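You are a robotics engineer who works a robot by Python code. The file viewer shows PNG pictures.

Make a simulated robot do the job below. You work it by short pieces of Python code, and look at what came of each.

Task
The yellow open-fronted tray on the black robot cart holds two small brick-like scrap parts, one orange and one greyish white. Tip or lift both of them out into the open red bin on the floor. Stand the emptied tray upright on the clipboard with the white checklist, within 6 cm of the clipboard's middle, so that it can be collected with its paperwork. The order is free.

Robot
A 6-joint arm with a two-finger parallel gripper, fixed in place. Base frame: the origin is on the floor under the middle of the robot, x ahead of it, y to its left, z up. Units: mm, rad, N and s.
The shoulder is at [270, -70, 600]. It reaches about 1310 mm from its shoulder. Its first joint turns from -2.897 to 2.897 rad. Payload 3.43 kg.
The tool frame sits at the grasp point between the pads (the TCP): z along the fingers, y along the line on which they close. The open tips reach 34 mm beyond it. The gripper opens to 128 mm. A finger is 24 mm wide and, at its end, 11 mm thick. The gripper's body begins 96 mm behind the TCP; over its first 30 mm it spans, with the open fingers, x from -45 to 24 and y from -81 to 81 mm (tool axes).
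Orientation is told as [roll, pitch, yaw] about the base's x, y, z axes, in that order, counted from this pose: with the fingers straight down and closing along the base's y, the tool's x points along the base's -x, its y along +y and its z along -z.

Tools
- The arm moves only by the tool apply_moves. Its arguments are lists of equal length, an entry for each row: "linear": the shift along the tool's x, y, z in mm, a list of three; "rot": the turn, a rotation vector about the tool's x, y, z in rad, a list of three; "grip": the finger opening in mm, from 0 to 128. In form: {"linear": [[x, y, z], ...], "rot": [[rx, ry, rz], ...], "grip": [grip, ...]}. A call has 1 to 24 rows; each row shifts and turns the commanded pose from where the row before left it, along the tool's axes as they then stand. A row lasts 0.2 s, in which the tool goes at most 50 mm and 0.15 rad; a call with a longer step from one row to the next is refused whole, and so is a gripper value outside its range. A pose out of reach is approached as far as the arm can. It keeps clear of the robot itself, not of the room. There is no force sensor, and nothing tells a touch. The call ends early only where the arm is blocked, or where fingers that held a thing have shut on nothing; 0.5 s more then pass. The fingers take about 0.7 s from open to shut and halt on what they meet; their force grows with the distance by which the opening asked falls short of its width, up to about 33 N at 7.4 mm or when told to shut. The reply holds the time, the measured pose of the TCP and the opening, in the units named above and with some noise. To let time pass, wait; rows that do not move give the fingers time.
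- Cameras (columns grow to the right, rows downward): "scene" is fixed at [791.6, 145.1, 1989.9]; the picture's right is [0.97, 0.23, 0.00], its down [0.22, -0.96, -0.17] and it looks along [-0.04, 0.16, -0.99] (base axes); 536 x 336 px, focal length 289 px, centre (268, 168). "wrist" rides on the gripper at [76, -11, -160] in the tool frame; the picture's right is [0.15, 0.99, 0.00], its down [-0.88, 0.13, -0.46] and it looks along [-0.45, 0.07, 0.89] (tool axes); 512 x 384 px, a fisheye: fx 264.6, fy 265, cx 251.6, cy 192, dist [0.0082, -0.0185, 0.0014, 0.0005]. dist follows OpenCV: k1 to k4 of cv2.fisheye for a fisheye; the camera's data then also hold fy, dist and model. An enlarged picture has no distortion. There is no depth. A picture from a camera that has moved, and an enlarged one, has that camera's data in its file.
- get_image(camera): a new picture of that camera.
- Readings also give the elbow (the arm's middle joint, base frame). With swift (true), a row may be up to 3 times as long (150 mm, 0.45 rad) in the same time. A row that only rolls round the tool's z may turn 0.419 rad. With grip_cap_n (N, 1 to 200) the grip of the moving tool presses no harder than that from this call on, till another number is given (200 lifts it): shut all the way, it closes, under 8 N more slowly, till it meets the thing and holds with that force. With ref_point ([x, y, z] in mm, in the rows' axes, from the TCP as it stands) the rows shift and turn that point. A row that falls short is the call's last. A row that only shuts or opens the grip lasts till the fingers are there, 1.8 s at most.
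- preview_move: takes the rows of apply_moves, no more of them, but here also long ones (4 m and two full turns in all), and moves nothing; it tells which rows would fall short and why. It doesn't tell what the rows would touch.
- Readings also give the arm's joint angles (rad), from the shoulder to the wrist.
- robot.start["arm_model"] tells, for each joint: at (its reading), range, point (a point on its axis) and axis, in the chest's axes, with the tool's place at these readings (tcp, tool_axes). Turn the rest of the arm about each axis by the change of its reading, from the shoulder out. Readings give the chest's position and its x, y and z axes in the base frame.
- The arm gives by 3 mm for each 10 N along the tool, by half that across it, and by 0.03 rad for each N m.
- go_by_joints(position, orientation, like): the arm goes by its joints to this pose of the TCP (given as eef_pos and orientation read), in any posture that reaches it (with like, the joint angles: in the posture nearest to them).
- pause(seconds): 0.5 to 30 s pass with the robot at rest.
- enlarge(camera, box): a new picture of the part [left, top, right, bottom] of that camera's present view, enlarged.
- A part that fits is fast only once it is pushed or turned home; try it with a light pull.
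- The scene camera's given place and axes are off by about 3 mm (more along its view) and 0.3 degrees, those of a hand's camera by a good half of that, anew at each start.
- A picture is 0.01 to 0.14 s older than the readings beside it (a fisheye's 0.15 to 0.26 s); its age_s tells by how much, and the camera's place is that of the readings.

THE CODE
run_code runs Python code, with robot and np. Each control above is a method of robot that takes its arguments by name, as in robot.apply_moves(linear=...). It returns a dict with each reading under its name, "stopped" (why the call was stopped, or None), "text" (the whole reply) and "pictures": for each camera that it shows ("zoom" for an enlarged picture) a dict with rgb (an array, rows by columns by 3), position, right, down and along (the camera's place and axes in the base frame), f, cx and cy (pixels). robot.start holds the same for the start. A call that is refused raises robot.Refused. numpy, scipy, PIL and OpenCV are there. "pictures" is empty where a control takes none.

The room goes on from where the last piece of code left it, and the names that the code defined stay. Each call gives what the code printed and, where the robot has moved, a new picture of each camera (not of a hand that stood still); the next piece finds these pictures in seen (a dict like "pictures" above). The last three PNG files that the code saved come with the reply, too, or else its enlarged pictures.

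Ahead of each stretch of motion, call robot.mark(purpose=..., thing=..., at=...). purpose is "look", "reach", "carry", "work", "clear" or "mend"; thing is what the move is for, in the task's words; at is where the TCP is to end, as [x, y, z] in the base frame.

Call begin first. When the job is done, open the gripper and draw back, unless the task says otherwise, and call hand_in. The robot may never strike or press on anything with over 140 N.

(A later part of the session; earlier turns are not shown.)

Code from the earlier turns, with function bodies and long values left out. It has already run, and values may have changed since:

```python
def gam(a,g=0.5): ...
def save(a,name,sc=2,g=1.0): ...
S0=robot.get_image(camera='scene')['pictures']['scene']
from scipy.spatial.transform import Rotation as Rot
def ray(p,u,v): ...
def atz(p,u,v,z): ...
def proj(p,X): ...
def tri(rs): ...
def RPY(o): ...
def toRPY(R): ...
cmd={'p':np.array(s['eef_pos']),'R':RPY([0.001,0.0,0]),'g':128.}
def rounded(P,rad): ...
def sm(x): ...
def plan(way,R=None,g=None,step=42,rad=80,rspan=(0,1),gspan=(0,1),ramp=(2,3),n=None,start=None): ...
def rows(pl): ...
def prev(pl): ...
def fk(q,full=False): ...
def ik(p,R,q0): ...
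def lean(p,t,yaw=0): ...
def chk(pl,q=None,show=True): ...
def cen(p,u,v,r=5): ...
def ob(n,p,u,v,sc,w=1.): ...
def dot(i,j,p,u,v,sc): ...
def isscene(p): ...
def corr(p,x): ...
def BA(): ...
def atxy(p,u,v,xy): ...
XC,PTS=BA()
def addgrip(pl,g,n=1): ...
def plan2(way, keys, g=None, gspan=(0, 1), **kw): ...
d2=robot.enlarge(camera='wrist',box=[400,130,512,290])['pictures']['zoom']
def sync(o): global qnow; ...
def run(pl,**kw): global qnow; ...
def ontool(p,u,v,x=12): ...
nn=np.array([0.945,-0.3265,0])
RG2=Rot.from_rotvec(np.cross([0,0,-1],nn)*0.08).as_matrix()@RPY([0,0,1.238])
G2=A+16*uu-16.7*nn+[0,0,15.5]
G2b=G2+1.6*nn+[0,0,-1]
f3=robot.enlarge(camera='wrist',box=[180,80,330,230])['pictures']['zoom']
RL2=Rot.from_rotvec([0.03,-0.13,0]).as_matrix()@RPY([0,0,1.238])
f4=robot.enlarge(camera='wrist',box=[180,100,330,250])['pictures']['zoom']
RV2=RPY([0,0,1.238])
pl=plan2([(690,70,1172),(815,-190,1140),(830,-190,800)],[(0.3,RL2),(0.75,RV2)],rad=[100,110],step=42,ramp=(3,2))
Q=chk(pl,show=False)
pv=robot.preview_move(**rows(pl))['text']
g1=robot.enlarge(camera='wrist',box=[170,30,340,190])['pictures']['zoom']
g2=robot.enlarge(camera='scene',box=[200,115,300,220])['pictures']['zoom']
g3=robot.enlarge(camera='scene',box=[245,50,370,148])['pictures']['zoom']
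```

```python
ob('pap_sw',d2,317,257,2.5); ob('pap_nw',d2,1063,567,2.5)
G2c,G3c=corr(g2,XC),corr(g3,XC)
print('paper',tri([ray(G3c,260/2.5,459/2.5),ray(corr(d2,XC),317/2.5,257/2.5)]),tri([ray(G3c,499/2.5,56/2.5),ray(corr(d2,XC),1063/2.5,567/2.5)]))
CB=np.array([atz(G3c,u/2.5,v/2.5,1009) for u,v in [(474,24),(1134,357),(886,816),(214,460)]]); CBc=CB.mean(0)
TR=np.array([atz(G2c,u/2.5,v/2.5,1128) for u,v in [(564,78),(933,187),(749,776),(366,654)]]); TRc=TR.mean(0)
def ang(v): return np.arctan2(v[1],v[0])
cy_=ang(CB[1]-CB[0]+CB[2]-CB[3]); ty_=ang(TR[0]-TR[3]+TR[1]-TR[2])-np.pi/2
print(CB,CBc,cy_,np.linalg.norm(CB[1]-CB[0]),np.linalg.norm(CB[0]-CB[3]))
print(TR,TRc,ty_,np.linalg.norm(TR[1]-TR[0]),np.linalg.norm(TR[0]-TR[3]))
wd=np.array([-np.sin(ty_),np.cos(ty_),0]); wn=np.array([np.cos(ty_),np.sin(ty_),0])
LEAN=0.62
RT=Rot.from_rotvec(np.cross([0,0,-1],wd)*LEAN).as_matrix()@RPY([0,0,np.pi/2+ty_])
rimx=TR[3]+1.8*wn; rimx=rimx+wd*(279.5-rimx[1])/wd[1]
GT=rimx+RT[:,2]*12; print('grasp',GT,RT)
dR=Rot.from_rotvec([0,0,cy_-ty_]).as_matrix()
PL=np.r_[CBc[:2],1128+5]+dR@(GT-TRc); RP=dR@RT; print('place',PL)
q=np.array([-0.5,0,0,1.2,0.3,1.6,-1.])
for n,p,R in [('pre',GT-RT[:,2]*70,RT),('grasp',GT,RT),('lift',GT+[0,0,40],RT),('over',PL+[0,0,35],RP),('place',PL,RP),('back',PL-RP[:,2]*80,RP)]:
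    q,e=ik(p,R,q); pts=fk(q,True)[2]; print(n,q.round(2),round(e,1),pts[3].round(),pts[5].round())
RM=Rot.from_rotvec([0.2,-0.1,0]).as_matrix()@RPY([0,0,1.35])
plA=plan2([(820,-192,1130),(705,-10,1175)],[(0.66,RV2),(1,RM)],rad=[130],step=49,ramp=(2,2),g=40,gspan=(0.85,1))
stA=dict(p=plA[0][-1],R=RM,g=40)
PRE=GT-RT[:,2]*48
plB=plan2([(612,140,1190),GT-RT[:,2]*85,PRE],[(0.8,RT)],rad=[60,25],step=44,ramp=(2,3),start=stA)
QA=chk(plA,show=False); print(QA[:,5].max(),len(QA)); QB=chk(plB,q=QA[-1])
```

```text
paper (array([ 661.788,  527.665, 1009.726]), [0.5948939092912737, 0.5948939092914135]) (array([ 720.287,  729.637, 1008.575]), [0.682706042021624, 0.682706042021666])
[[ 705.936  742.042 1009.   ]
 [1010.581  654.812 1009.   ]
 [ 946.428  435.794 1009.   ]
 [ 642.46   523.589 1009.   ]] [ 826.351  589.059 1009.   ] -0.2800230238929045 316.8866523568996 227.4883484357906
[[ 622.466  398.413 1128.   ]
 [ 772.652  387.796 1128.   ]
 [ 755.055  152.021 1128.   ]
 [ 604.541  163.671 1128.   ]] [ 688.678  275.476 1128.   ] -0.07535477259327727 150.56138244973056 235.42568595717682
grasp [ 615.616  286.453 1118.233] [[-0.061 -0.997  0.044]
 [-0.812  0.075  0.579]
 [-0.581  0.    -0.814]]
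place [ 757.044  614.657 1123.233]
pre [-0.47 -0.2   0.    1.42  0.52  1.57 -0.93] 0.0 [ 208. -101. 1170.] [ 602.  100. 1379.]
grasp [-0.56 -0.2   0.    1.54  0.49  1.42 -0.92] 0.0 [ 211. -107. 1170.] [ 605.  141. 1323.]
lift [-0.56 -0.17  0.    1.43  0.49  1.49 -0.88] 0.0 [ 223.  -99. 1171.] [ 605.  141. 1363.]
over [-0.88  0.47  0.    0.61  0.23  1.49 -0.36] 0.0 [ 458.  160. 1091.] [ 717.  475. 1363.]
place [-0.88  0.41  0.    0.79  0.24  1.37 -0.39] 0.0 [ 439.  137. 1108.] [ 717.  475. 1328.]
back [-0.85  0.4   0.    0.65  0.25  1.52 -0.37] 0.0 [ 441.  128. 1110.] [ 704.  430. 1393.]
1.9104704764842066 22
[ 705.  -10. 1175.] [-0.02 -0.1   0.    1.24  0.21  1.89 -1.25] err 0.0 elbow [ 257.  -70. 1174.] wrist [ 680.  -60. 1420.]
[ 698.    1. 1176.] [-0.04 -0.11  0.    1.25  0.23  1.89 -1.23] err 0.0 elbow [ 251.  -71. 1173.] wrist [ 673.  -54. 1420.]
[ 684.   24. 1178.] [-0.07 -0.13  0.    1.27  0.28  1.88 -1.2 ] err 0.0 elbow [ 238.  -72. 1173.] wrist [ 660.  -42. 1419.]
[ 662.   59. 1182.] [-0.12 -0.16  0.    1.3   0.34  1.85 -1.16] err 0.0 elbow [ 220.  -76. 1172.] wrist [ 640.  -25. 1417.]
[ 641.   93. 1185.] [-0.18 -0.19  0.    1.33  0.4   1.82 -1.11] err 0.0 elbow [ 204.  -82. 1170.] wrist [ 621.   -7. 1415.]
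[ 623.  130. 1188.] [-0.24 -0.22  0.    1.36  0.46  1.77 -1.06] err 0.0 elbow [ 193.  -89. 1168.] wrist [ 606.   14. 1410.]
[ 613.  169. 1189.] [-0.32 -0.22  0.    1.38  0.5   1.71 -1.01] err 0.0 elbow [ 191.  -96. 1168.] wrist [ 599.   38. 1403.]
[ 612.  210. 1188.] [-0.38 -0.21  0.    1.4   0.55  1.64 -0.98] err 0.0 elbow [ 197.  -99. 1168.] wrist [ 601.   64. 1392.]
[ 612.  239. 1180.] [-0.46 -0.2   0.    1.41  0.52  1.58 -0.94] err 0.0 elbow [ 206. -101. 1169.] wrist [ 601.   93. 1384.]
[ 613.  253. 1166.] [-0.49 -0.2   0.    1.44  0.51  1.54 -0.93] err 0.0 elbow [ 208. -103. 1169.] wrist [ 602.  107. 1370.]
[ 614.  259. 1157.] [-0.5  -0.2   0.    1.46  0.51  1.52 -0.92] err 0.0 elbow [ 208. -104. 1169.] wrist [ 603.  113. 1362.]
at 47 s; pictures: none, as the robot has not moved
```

```python
pv=robot.preview_move(**rows(plA))['text']; print(pv)
if 'every row' in pv:
    robot.mark(purpose='reach',thing='yellow tray',at=GT.round(0).tolist())
    out=run(plA)
    pv=robot.preview_move(**rows(plB))['text']; print(pv)
    if not out['stopped'] and 'every row' in pv: out=run(plB)
h1=robot.enlarge(camera='wrist',box=[160,80,340,260])['pictures']['zoom']; save(h1['rgb'],'h1.png',2.5,0.7)
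W8=robot.get_image(camera='wrist')['pictures']['wrist']; save(W8['rgb'],'w8.png',2.5,0.7)
print(proj(corr(h1,XC),[rimx,rimx+40*wd,rimx-40*wd,PTS['rib2t']])*2.5)
```

```text
every row is in reach
clock: 52.2
eef_pos: [705.2, -8.8, 1174.5]
orientation: [-0.051, -0.216, 1.357]
width: 41.1
joint angles: [-0.03, -0.099, 0.0, 1.232, 0.206, 1.899, -1.244]
elbow: [257.6, -66.3, 1174.8]
joints allow a turn about the tool's z of: [4.189, -1.745]
chest position: [270.0, -0.5, 599.1]
chest axes: [[1.0, 0.0001, -0.0014], [-0.0001, 1.0, 0.0007], [0.0014, -0.0007, 1.0]]
cmd [ 705.  -10. 1175.] [-0.055 -0.217  1.356] rows 21
every row is in reach
clock: 54.6
eef_pos: [613.2, 259.3, 1155.4]
orientation: [-0.001, -0.624, 1.496]
width: 41.1
joint angles: [-0.506, -0.204, 0.0, 1.464, 0.51, 1.513, -0.923]
elbow: [208.3, -105.2, 1169.2]
joints allow a turn about the tool's z of: [3.84, -2.094]
chest position: [269.9, -0.4, 599.2]
chest axes: [[1.0, 0.0, -0.0013], [0.0, 1.0, 0.0004], [0.0013, -0.0004, 1.0]]
cmd [ 613.516  258.642 1157.3  ] [-0.    -0.62   1.495] rows 10
[[654.222 649.877]
 [620.412 796.907]
 [701.855 442.73 ]
 [691.99  506.078]]
at 55 s; pictures: scene, wrist, h1.png, w8.png
```

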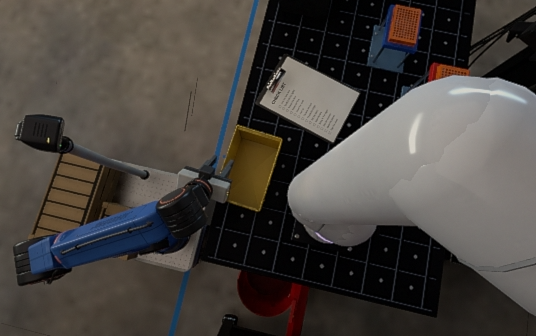

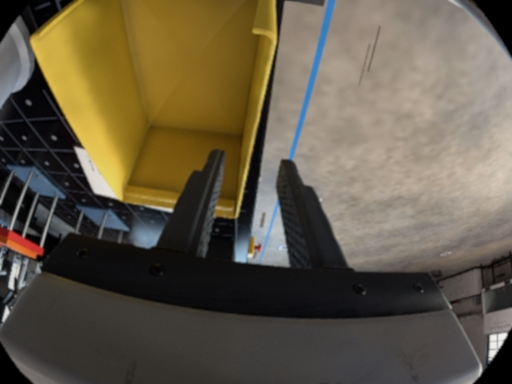

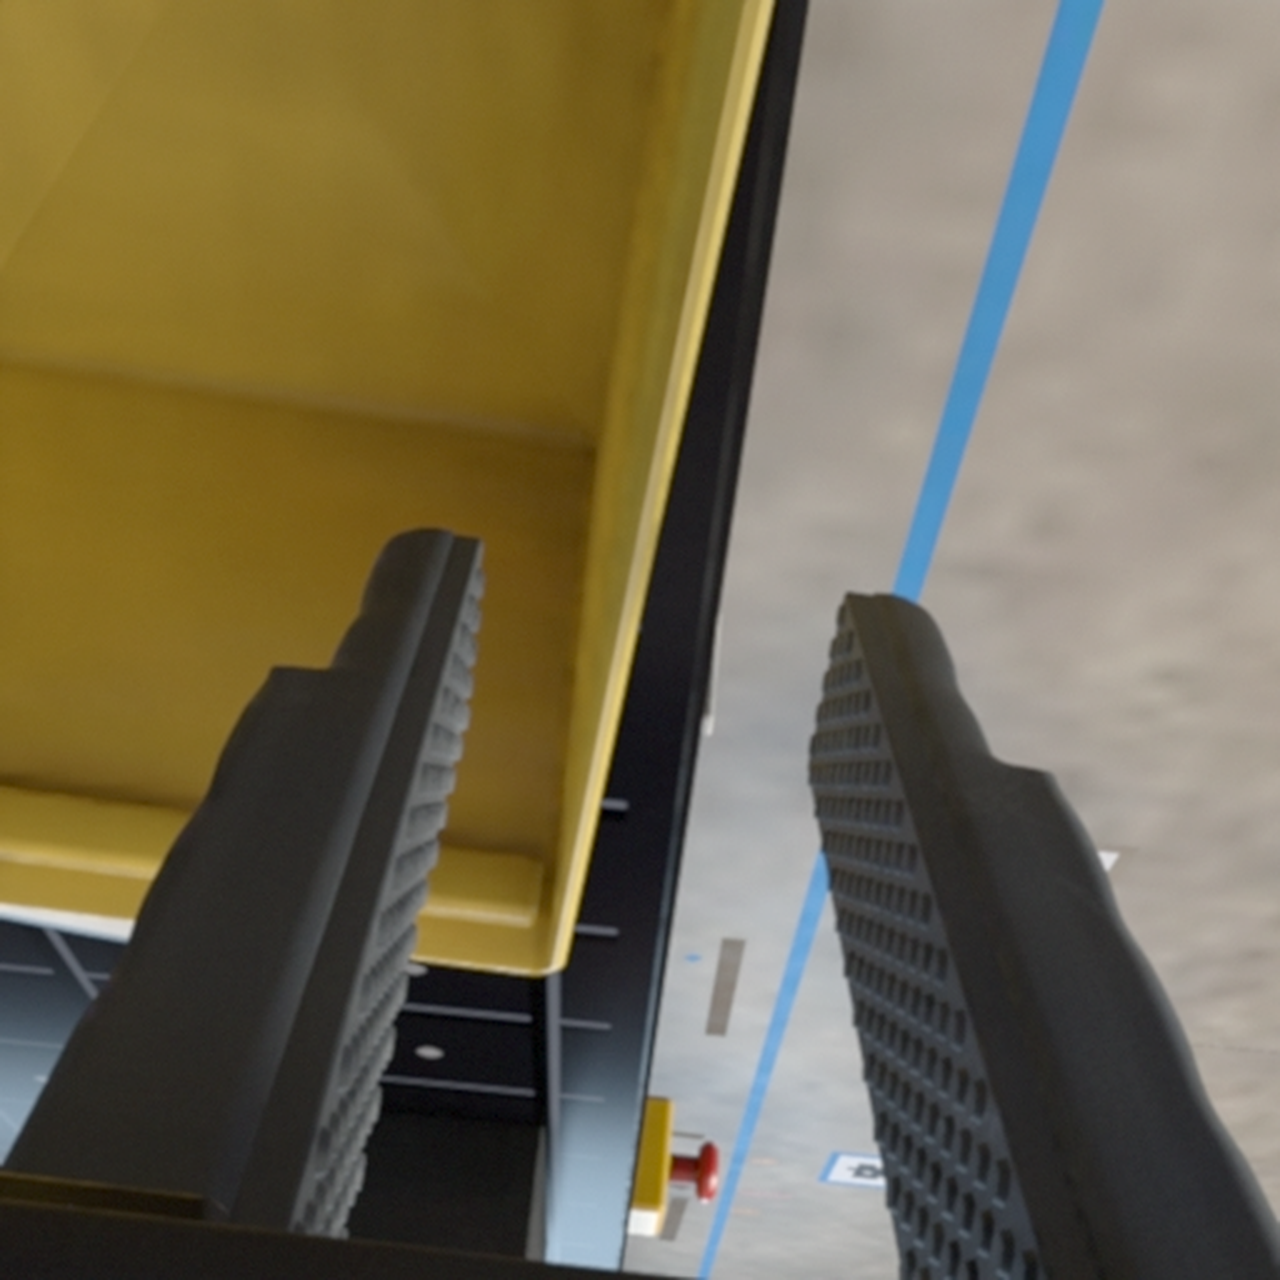

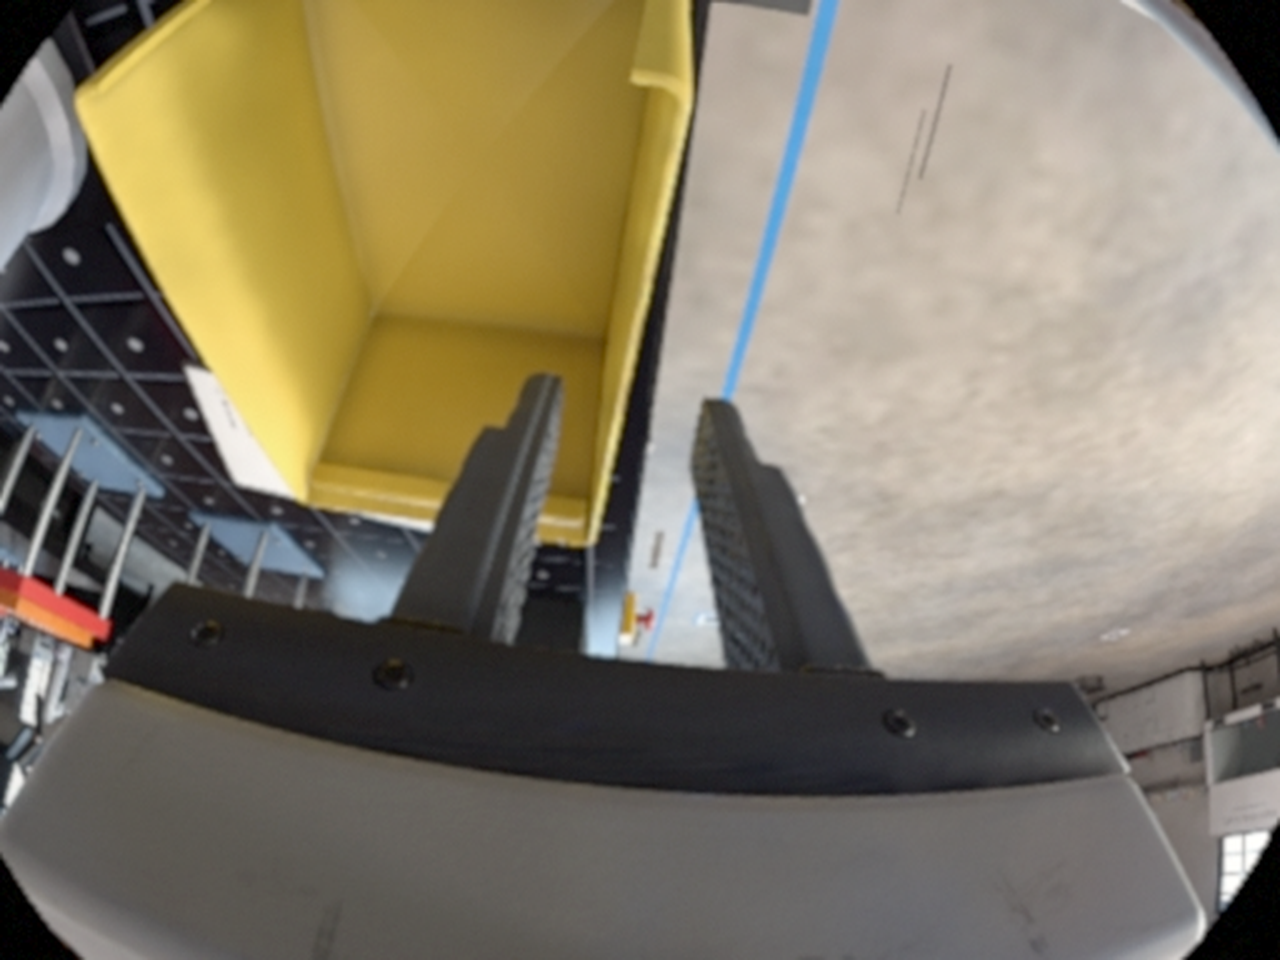

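```python
GT2=GT+2.8*wn
robot.mark(purpose='reach',thing='yellow tray',at=GT2.round(0).tolist())
out=run(addgrip(plan([GT2],step=22,ramp=(1,2)),0))
o_grasp=out
W9=robot.get_image(camera='wrist')['pictures']['wrist']; save(W9['rgb'],'w9.png',2.5,0.7)
i1=robot.enlarge(camera='wrist',box=[0,150,120,330])['pictures']['zoom']; save(i1['rgb'],'i1.png',2,0.7)
i2=robot.enlarge(camera='scene',box=[200,115,300,220])['pictures']['zoom']; save(i2['rgb'],'i2.png',2.5,0.6)
```

```text
clock: 56.5
eef_pos: [617.9, 287.2, 1118.9]
orientation: [-0.017, -0.624, 1.503]
width: 2.7
joint angles: [-0.565, -0.201, 0.0, 1.545, 0.487, 1.403, -0.918]
elbow: [210.2, -108.9, 1168.7]
joints allow a turn about the tool's z of: [3.84, -2.094]
chest position: [269.9, -0.3, 599.2]
chest axes: [[1.0, 0.0, -0.0012], [0.0, 1.0, 0.0004], [0.0012, -0.0004, 1.0]]
cmd [ 618.408  286.242 1118.233] [-0.    -0.62   1.495] rows 4
at 57 s; pictures: scene, wrist, w9.png, i1.png, i2.png
```

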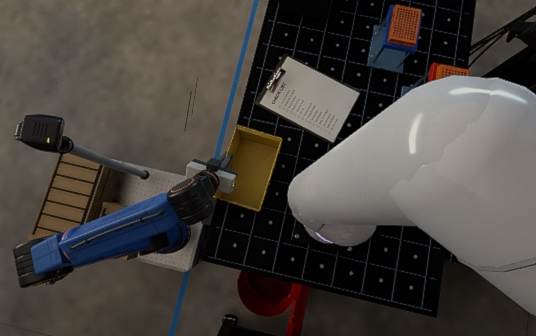

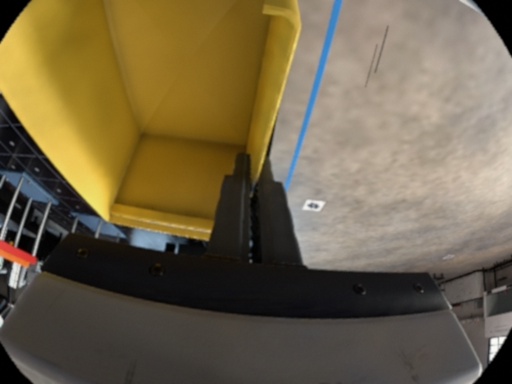

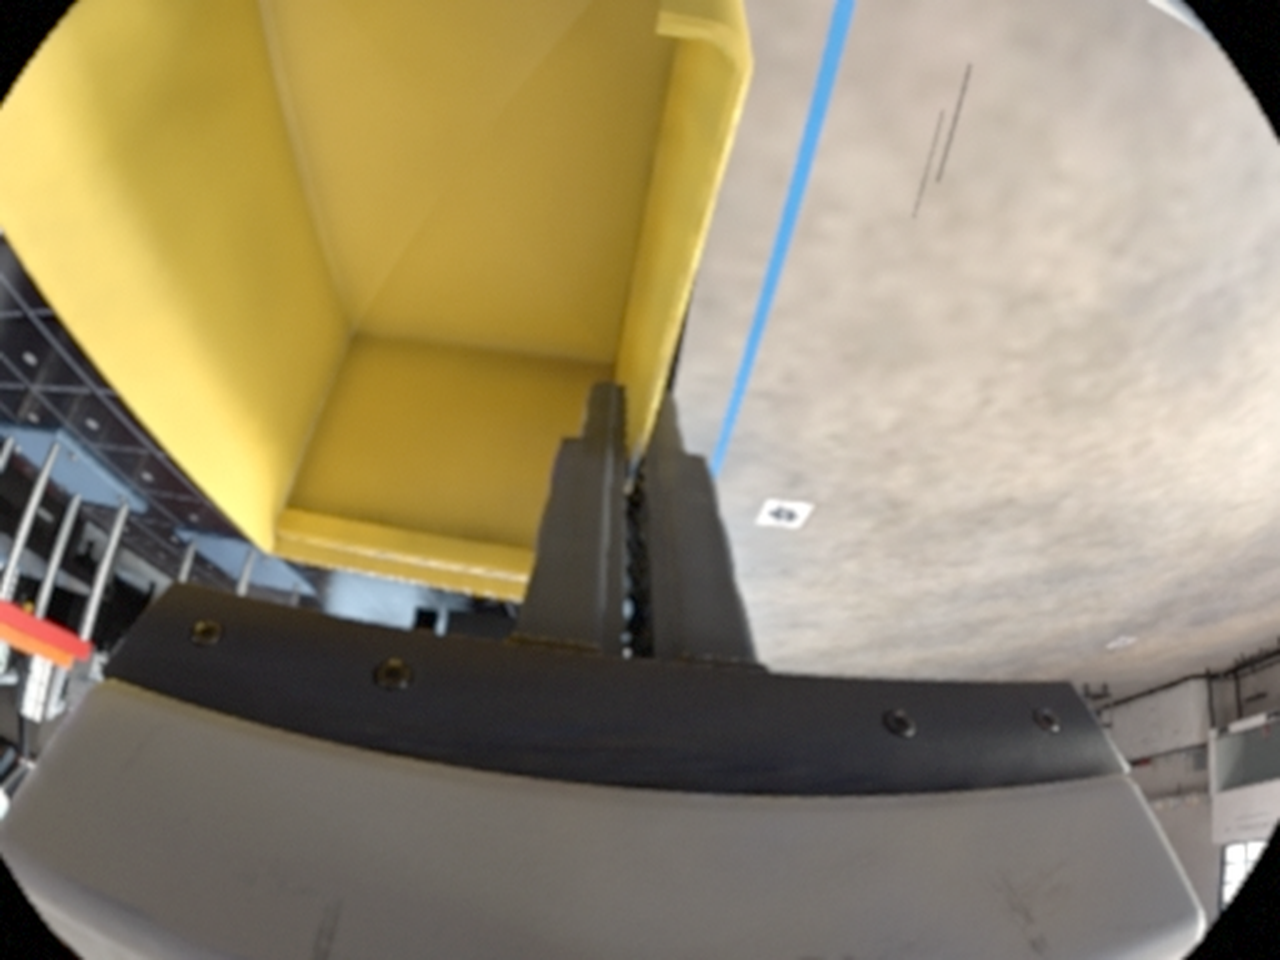

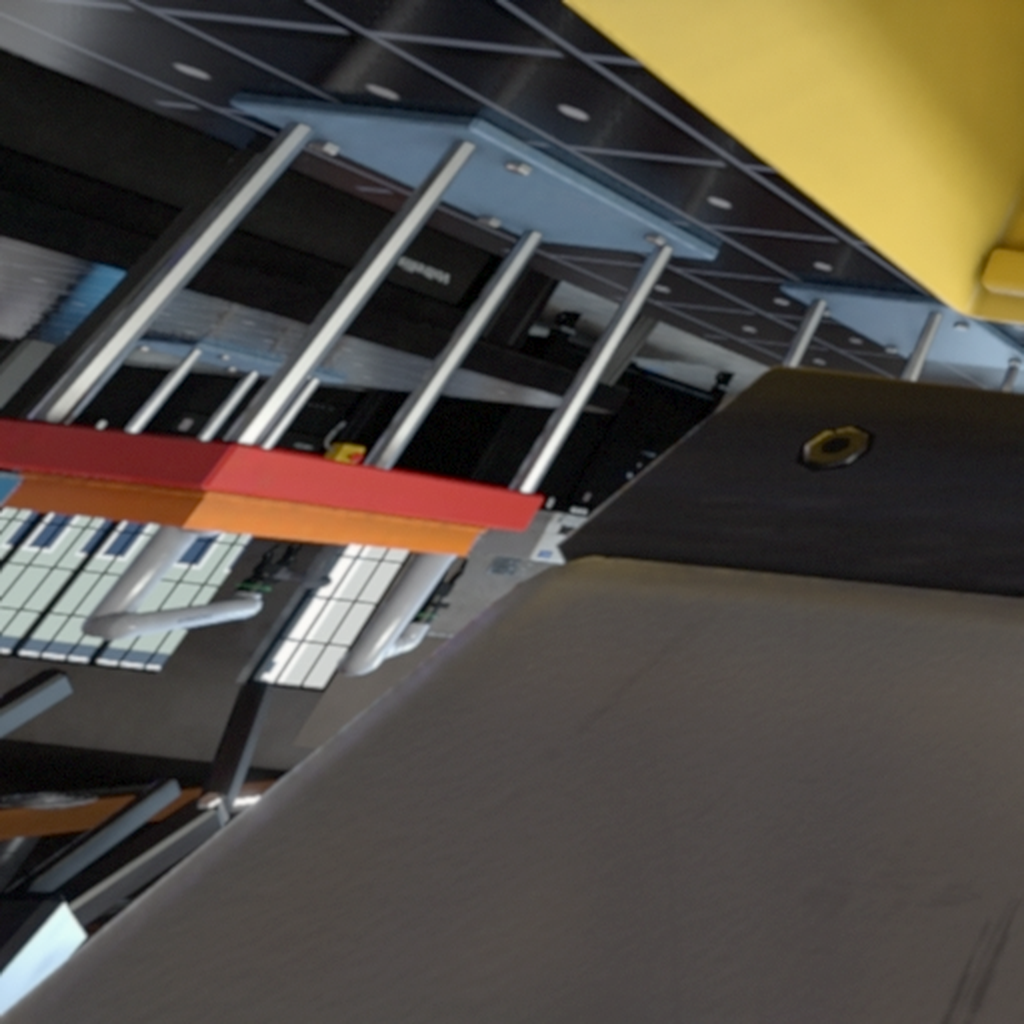

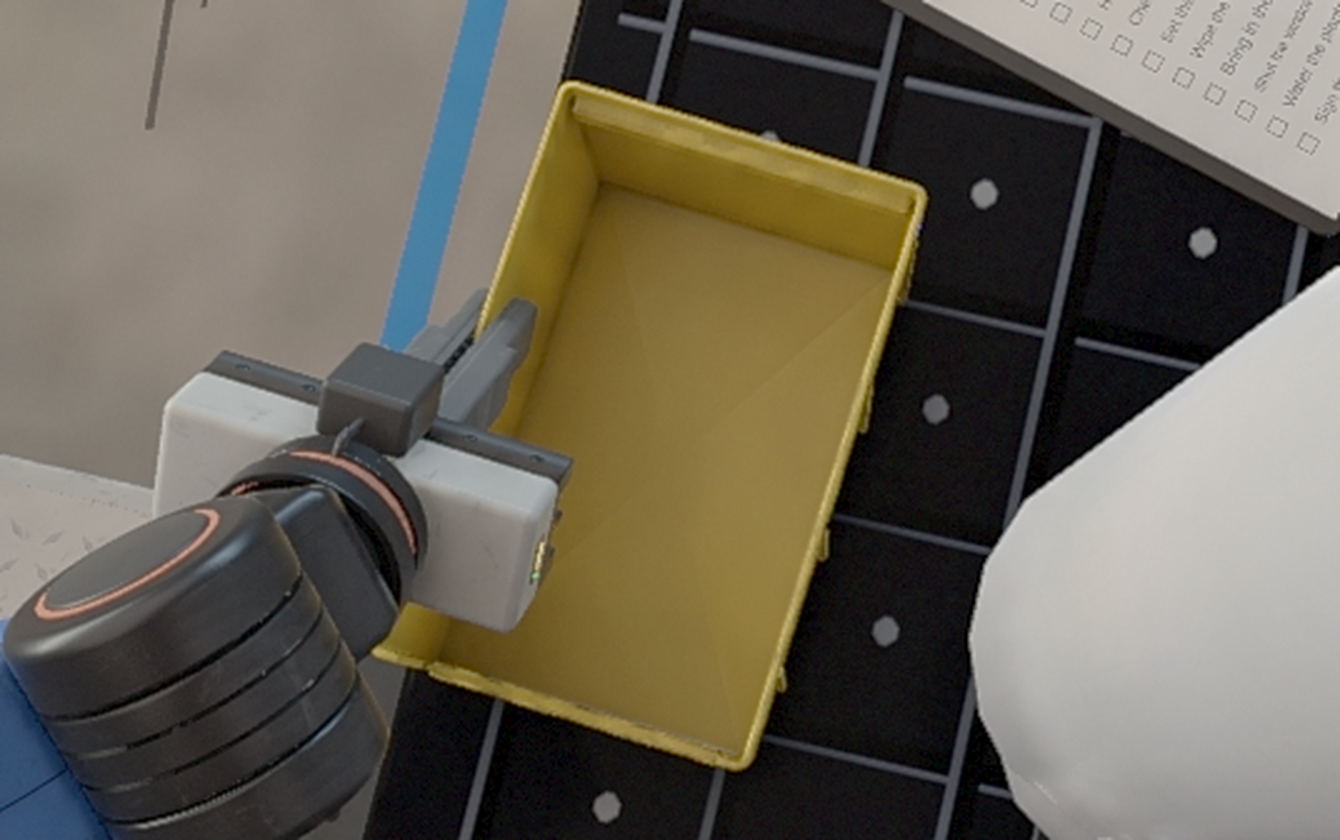

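```python
PL2=np.r_[CBc[:2],1128+5]+dR@(GT2-TRc)
robot.mark(purpose='carry',thing='yellow tray',at=PL2.round(0).tolist())
out=run(plan([GT2+[0,0,22],GT2+[14,20,36]],rad=12,step=16,ramp=(1,1)))
W10=robot.get_image(camera='wrist')['pictures']['wrist']; save(W10['rgb'],'w10.png',2.5,0.7)
j2=robot.enlarge(camera='scene',box=[200,105,300,210])['pictures']['zoom']; save(j2['rgb'],'j2.png',2.5,0.6)
```

```text
clock: 58.0
eef_pos: [632.9, 307.6, 1154.0]
orientation: [0.011, -0.623, 1.49]
width: 2.7
joint angles: [-0.581, -0.134, 0.0, 1.407, 0.487, 1.473, -0.862]
elbow: [244.3, -87.6, 1171.6]
joints allow a turn about the tool's z of: [3.84, -2.094]
chest position: [270.0, -0.2, 599.1]
chest axes: [[1.0, -0.0001, -0.0014], [0.0001, 1.0, 0.0002], [0.0014, -0.0002, 1.0]]
cmd [ 632.408  306.242 1154.233] [-0.    -0.62   1.495] rows 5
at 58 s; pictures: scene, wrist, w10.png, j2.png
```

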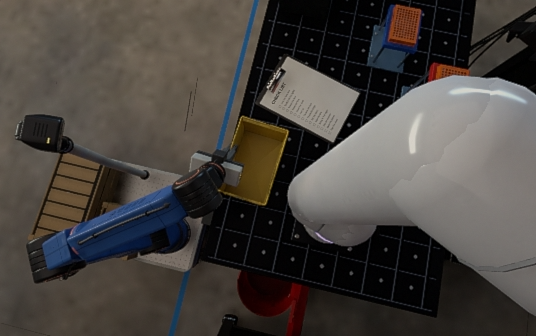

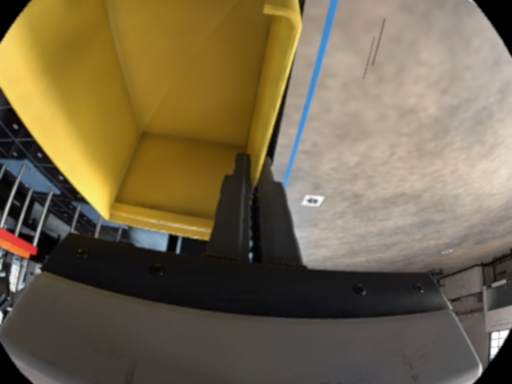

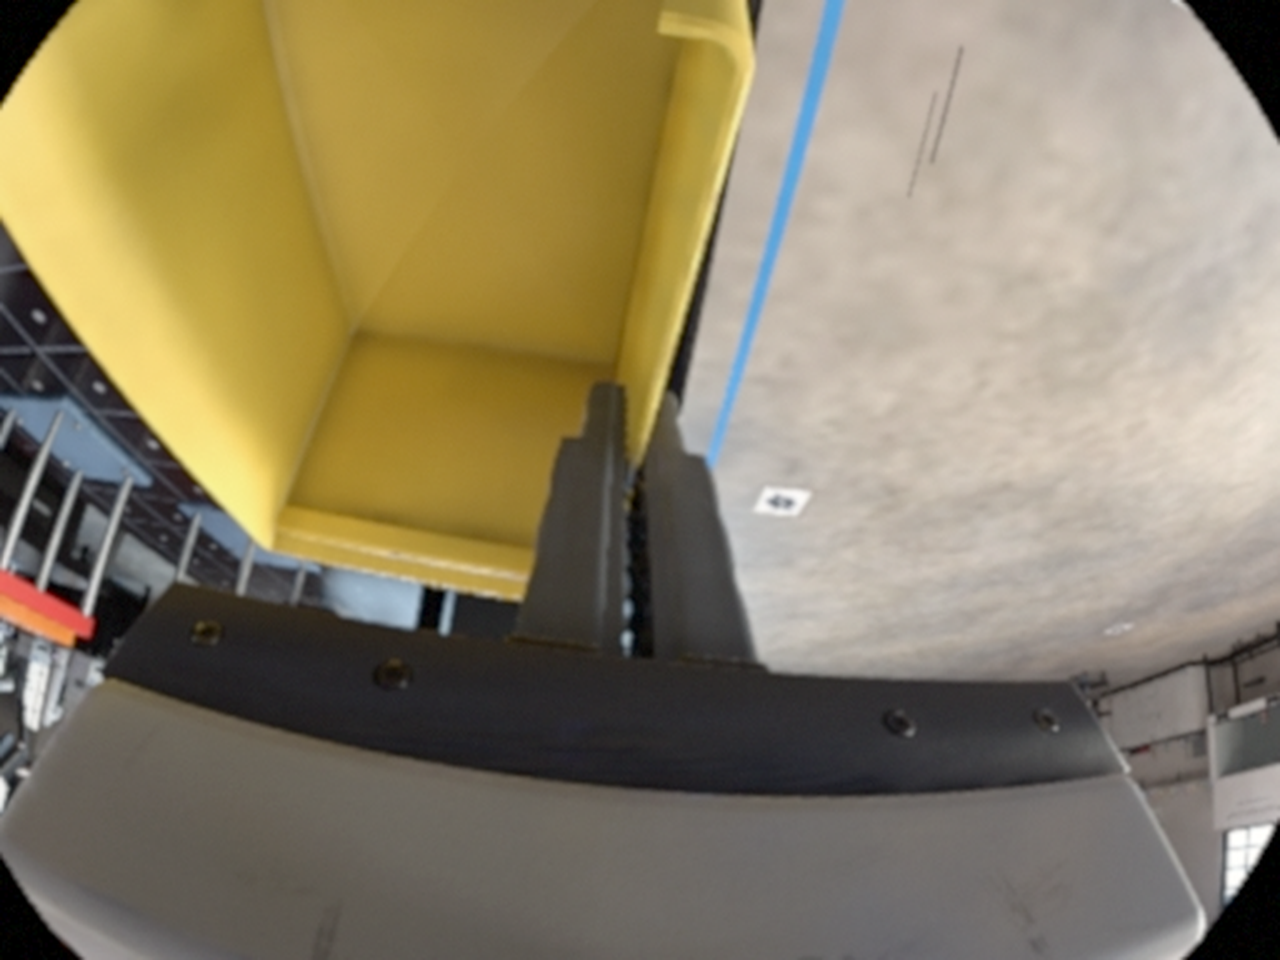

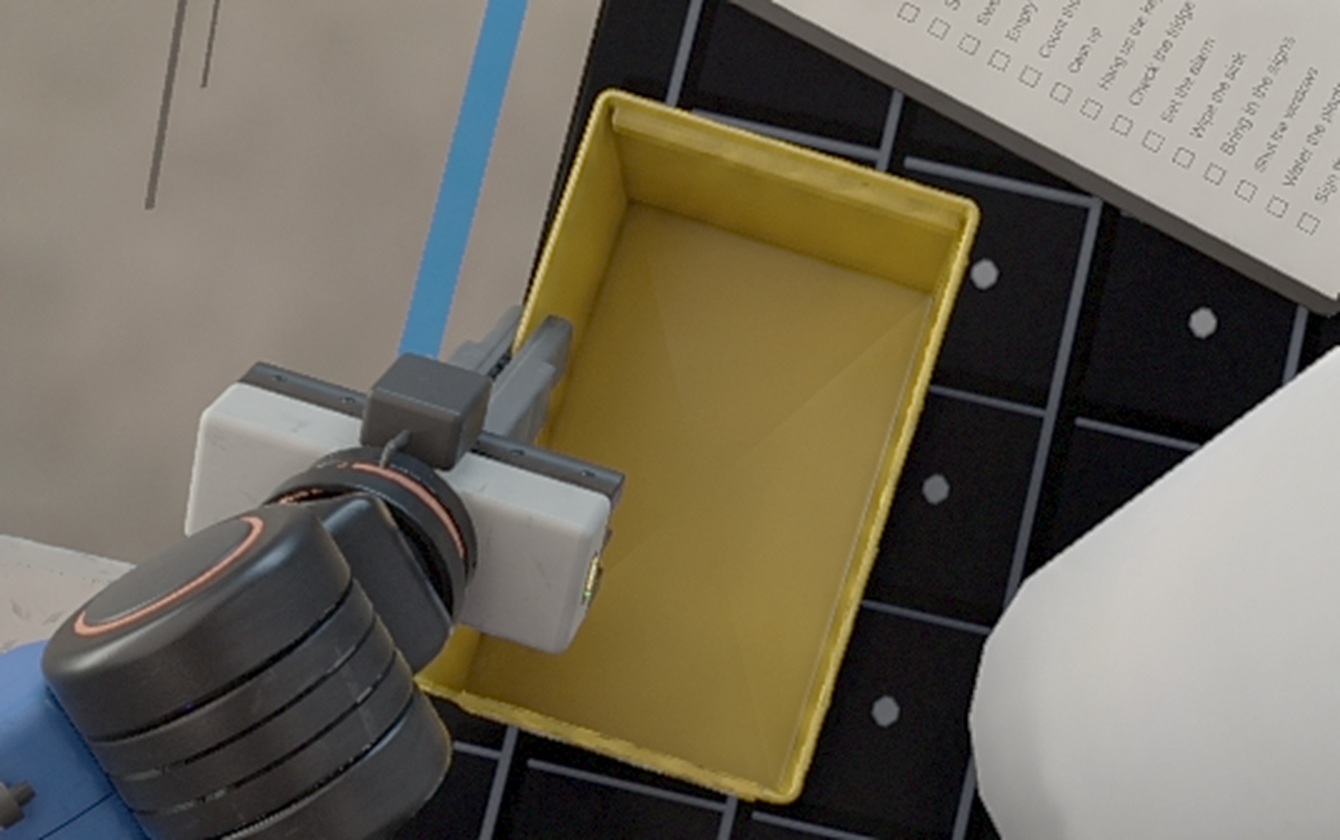

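```python
RP2=dR@Rot.from_rotvec(-0.028*wd).as_matrix()@RT
pl=plan([(700,430,1157),PL2+[0,0,32],PL2+[0,0,-0.5]],R=RP2,rad=[80,24],step=32,ramp=(2,5),rspan=(0,0.8))
Q=chk(pl)
pv=robot.preview_move(**rows(pl))['text']; print(pv)
if 'every row' in pv:
    robot.mark(purpose='carry',thing='yellow tray',at=PL2.round(0).tolist())
    out=run(pl)
k1=robot.enlarge(camera='scene',box=[245,45,370,150])['pictures']['zoom']; save(k1['rgb'],'k1.png',2.5,0.6)
W11=robot.get_image(camera='wrist')['pictures']['wrist']; save(W11['rgb'],'w11.png',2.5,0.7)
```

```text
[ 632.  306. 1154.] [-0.58 -0.13  0.    1.41  0.48  1.47 -0.87] err 0.0 elbow [ 242.  -87. 1173.] wrist [ 621.  161. 1359.]
[ 637.  315. 1154.] [-0.59 -0.12  0.    1.39  0.48  1.46 -0.86] err 0.0 elbow [ 250.  -83. 1173.] wrist [ 626.  170. 1359.]
[ 647.  334. 1155.] [-0.61 -0.09  0.    1.36  0.46  1.45 -0.83] err 0.0 elbow [ 265.  -73. 1174.] wrist [ 635.  188. 1359.]
[ 662.  361. 1155.] [-0.65 -0.04  0.    1.31  0.44  1.43 -0.79] err 0.0 elbow [ 286.  -57. 1173.] wrist [ 647.  216. 1360.]
[ 677.  388. 1156.] [-0.68  0.    0.    1.26  0.41  1.41 -0.74] err 0.0 elbow [ 306.  -40. 1172.] wrist [ 657.  244. 1360.]
[ 690.  416. 1156.] [-0.71  0.05  0.    1.21  0.38  1.39 -0.68] err 0.0 elbow [ 324.  -22. 1169.] wrist [ 665.  273. 1361.]
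[ 702.  445. 1156.] [-0.75  0.1   0.    1.16  0.35  1.37 -0.62] err 0.0 elbow [ 342.   -2. 1165.] wrist [ 671.  303. 1361.]
[ 714.  474. 1156.] [-0.78  0.14  0.    1.09  0.31  1.36 -0.56] err 0.0 elbow [ 360.   19. 1159.] wrist [ 677.  333. 1361.]
[ 724.  503. 1156.] [-0.81  0.2   0.    1.03  0.28  1.36 -0.5 ] err 0.0 elbow [ 377.   43. 1152.] wrist [ 683.  363. 1361.]
[ 733.  533. 1156.] [-0.83  0.25  0.    0.95  0.25  1.37 -0.45] err 0.0 elbow [ 395.   69. 1142.] wrist [ 689.  394. 1360.]
[ 743.  562. 1156.] [-0.86  0.32  0.    0.85  0.23  1.39 -0.42] err 0.0 elbow [ 414.   98. 1129.] wrist [ 697.  424. 1360.]
[ 751.  587. 1155.] [-0.87  0.38  0.    0.76  0.22  1.42 -0.4 ] err 0.0 elbow [ 432.  124. 1115.] wrist [ 705.  448. 1360.]
[ 757.  606. 1151.] [-0.88  0.42  0.    0.7   0.21  1.44 -0.38] err 0.0 elbow [ 445.  144. 1103.] wrist [ 711.  467. 1355.]
[ 760.  613. 1138.] [-0.89  0.42  0.    0.73  0.21  1.4  -0.39] err 0.0 elbow [ 444.  144. 1103.] wrist [ 714.  475. 1342.]
[ 760.  614. 1128.] [-0.89  0.41  0.    0.78  0.21  1.37 -0.39] err 0.0 elbow [ 439.  138. 1107.] wrist [ 714.  475. 1332.]
[ 760.  614. 1123.] [-0.89  0.4   0.    0.8   0.21  1.36 -0.4 ] err 0.0 elbow [ 437.  136. 1109.] wrist [ 714.  475. 1327.]
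every row is in reach
clock: 61.5
eef_pos: [759.5, 616.5, 1122.1]
orientation: [-0.025, -0.619, 1.314]
width: 2.7
joint angles: [-0.888, 0.401, 0.0, 0.792, 0.22, 1.363, -0.396]
elbow: [435.9, 137.9, 1108.8]
joints allow a turn about the tool's z of: [3.316, -2.618]
chest position: [270.5, 1.3, 598.2]
chest axes: [[1.0, 0.0002, -0.0018], [-0.0002, 1.0, -0.0011], [0.0018, 0.0011, 1.0]]
cmd [ 759.735  613.883 1122.733] [-0.034 -0.62   1.311] rows 15
at 61 s; pictures: scene, wrist, k1.png, w11.png
```

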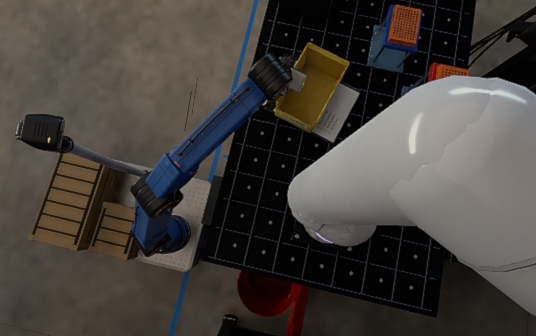

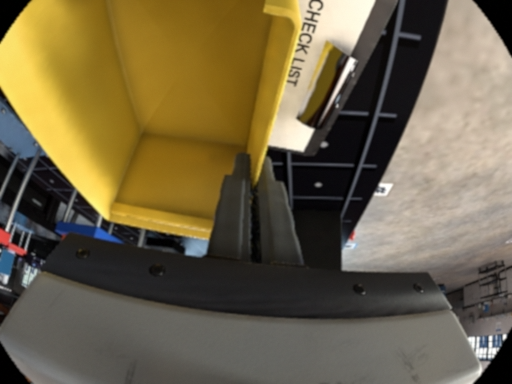

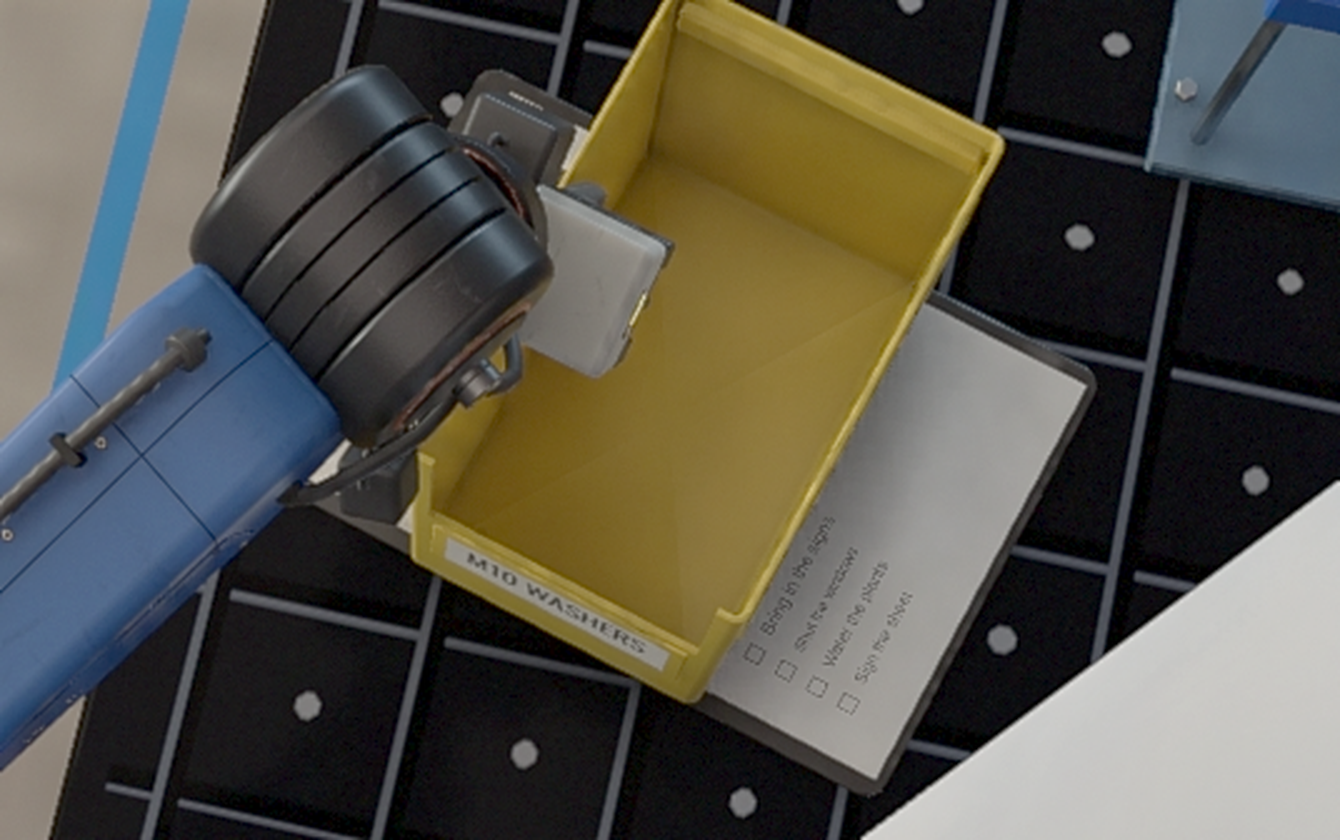

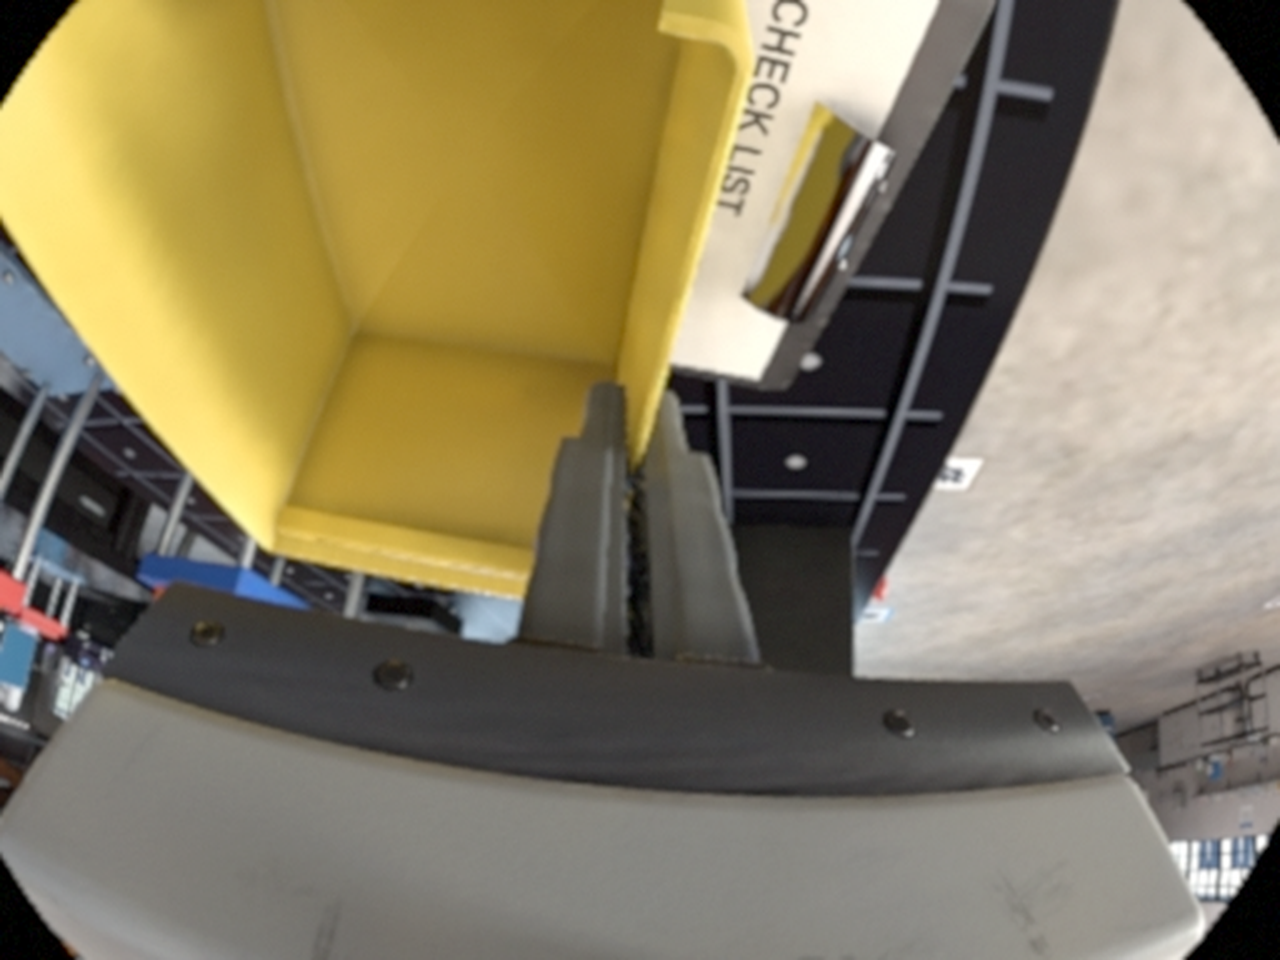

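```python
END=np.array([660,440,1240.])
robot.mark(purpose='clear',thing='yellow tray',at=END.tolist())
st=dict(cmd); st['g']=50.
pl=plan([cmd['p']-cmd['R'][:,2]*95,END],start=st,rad=40,step=36,ramp=(2,2))
pl=(np.vstack([pl[0][:1],pl[0]]),[pl[1][0]]+list(pl[1]),np.r_[0,pl[2]])
pv=robot.preview_move(**rows(pl))['text']; print(pv, rows(pl)['linear'][:2], rows(pl)['grip'][:2])
if 'every row' in pv: out=run(pl)
m1=robot.enlarge(camera='scene',box=[245,35,370,150])['pictures']['zoom']; save(m1['rgb'],'m1.png',2.5,0.6)
m2=robot.enlarge(camera='scene',box=[215,250,350,336])['pictures']['zoom']; save(m2['rgb'],'m2.png',2.5,0.5)
S9=robot.get_image(camera='scene')['pictures']['scene']; save(np.vstack([S0['rgb'],S9['rgb']]),'m3.png',2,0.7)
```

```text
every row is in reach [[0.0, 0.0, 0.0], [0.0, 0.0, -11.606]] [50.0, 50.0]
clock: 64.5
eef_pos: [659.8, 441.3, 1238.5]
orientation: [-0.031, -0.622, 1.314]
width: 49.9
joint angles: [-0.826, 0.105, 0.0, 0.948, 0.248, 1.513, -0.421]
elbow: [339.6, 8.1, 1163.7]
joints allow a turn about the tool's z of: [3.316, -2.443]
chest position: [270.3, 0.8, 598.3]
chest axes: [[1.0, 0.0, -0.0015], [0.0, 1.0, -0.0002], [0.0015, 0.0002, 1.0]]
cmd [ 660.  440. 1240.] [-0.034 -0.62   1.311] rows 10
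at 65 s; pictures: scene, wrist, m1.png, m2.png, m3.png
```

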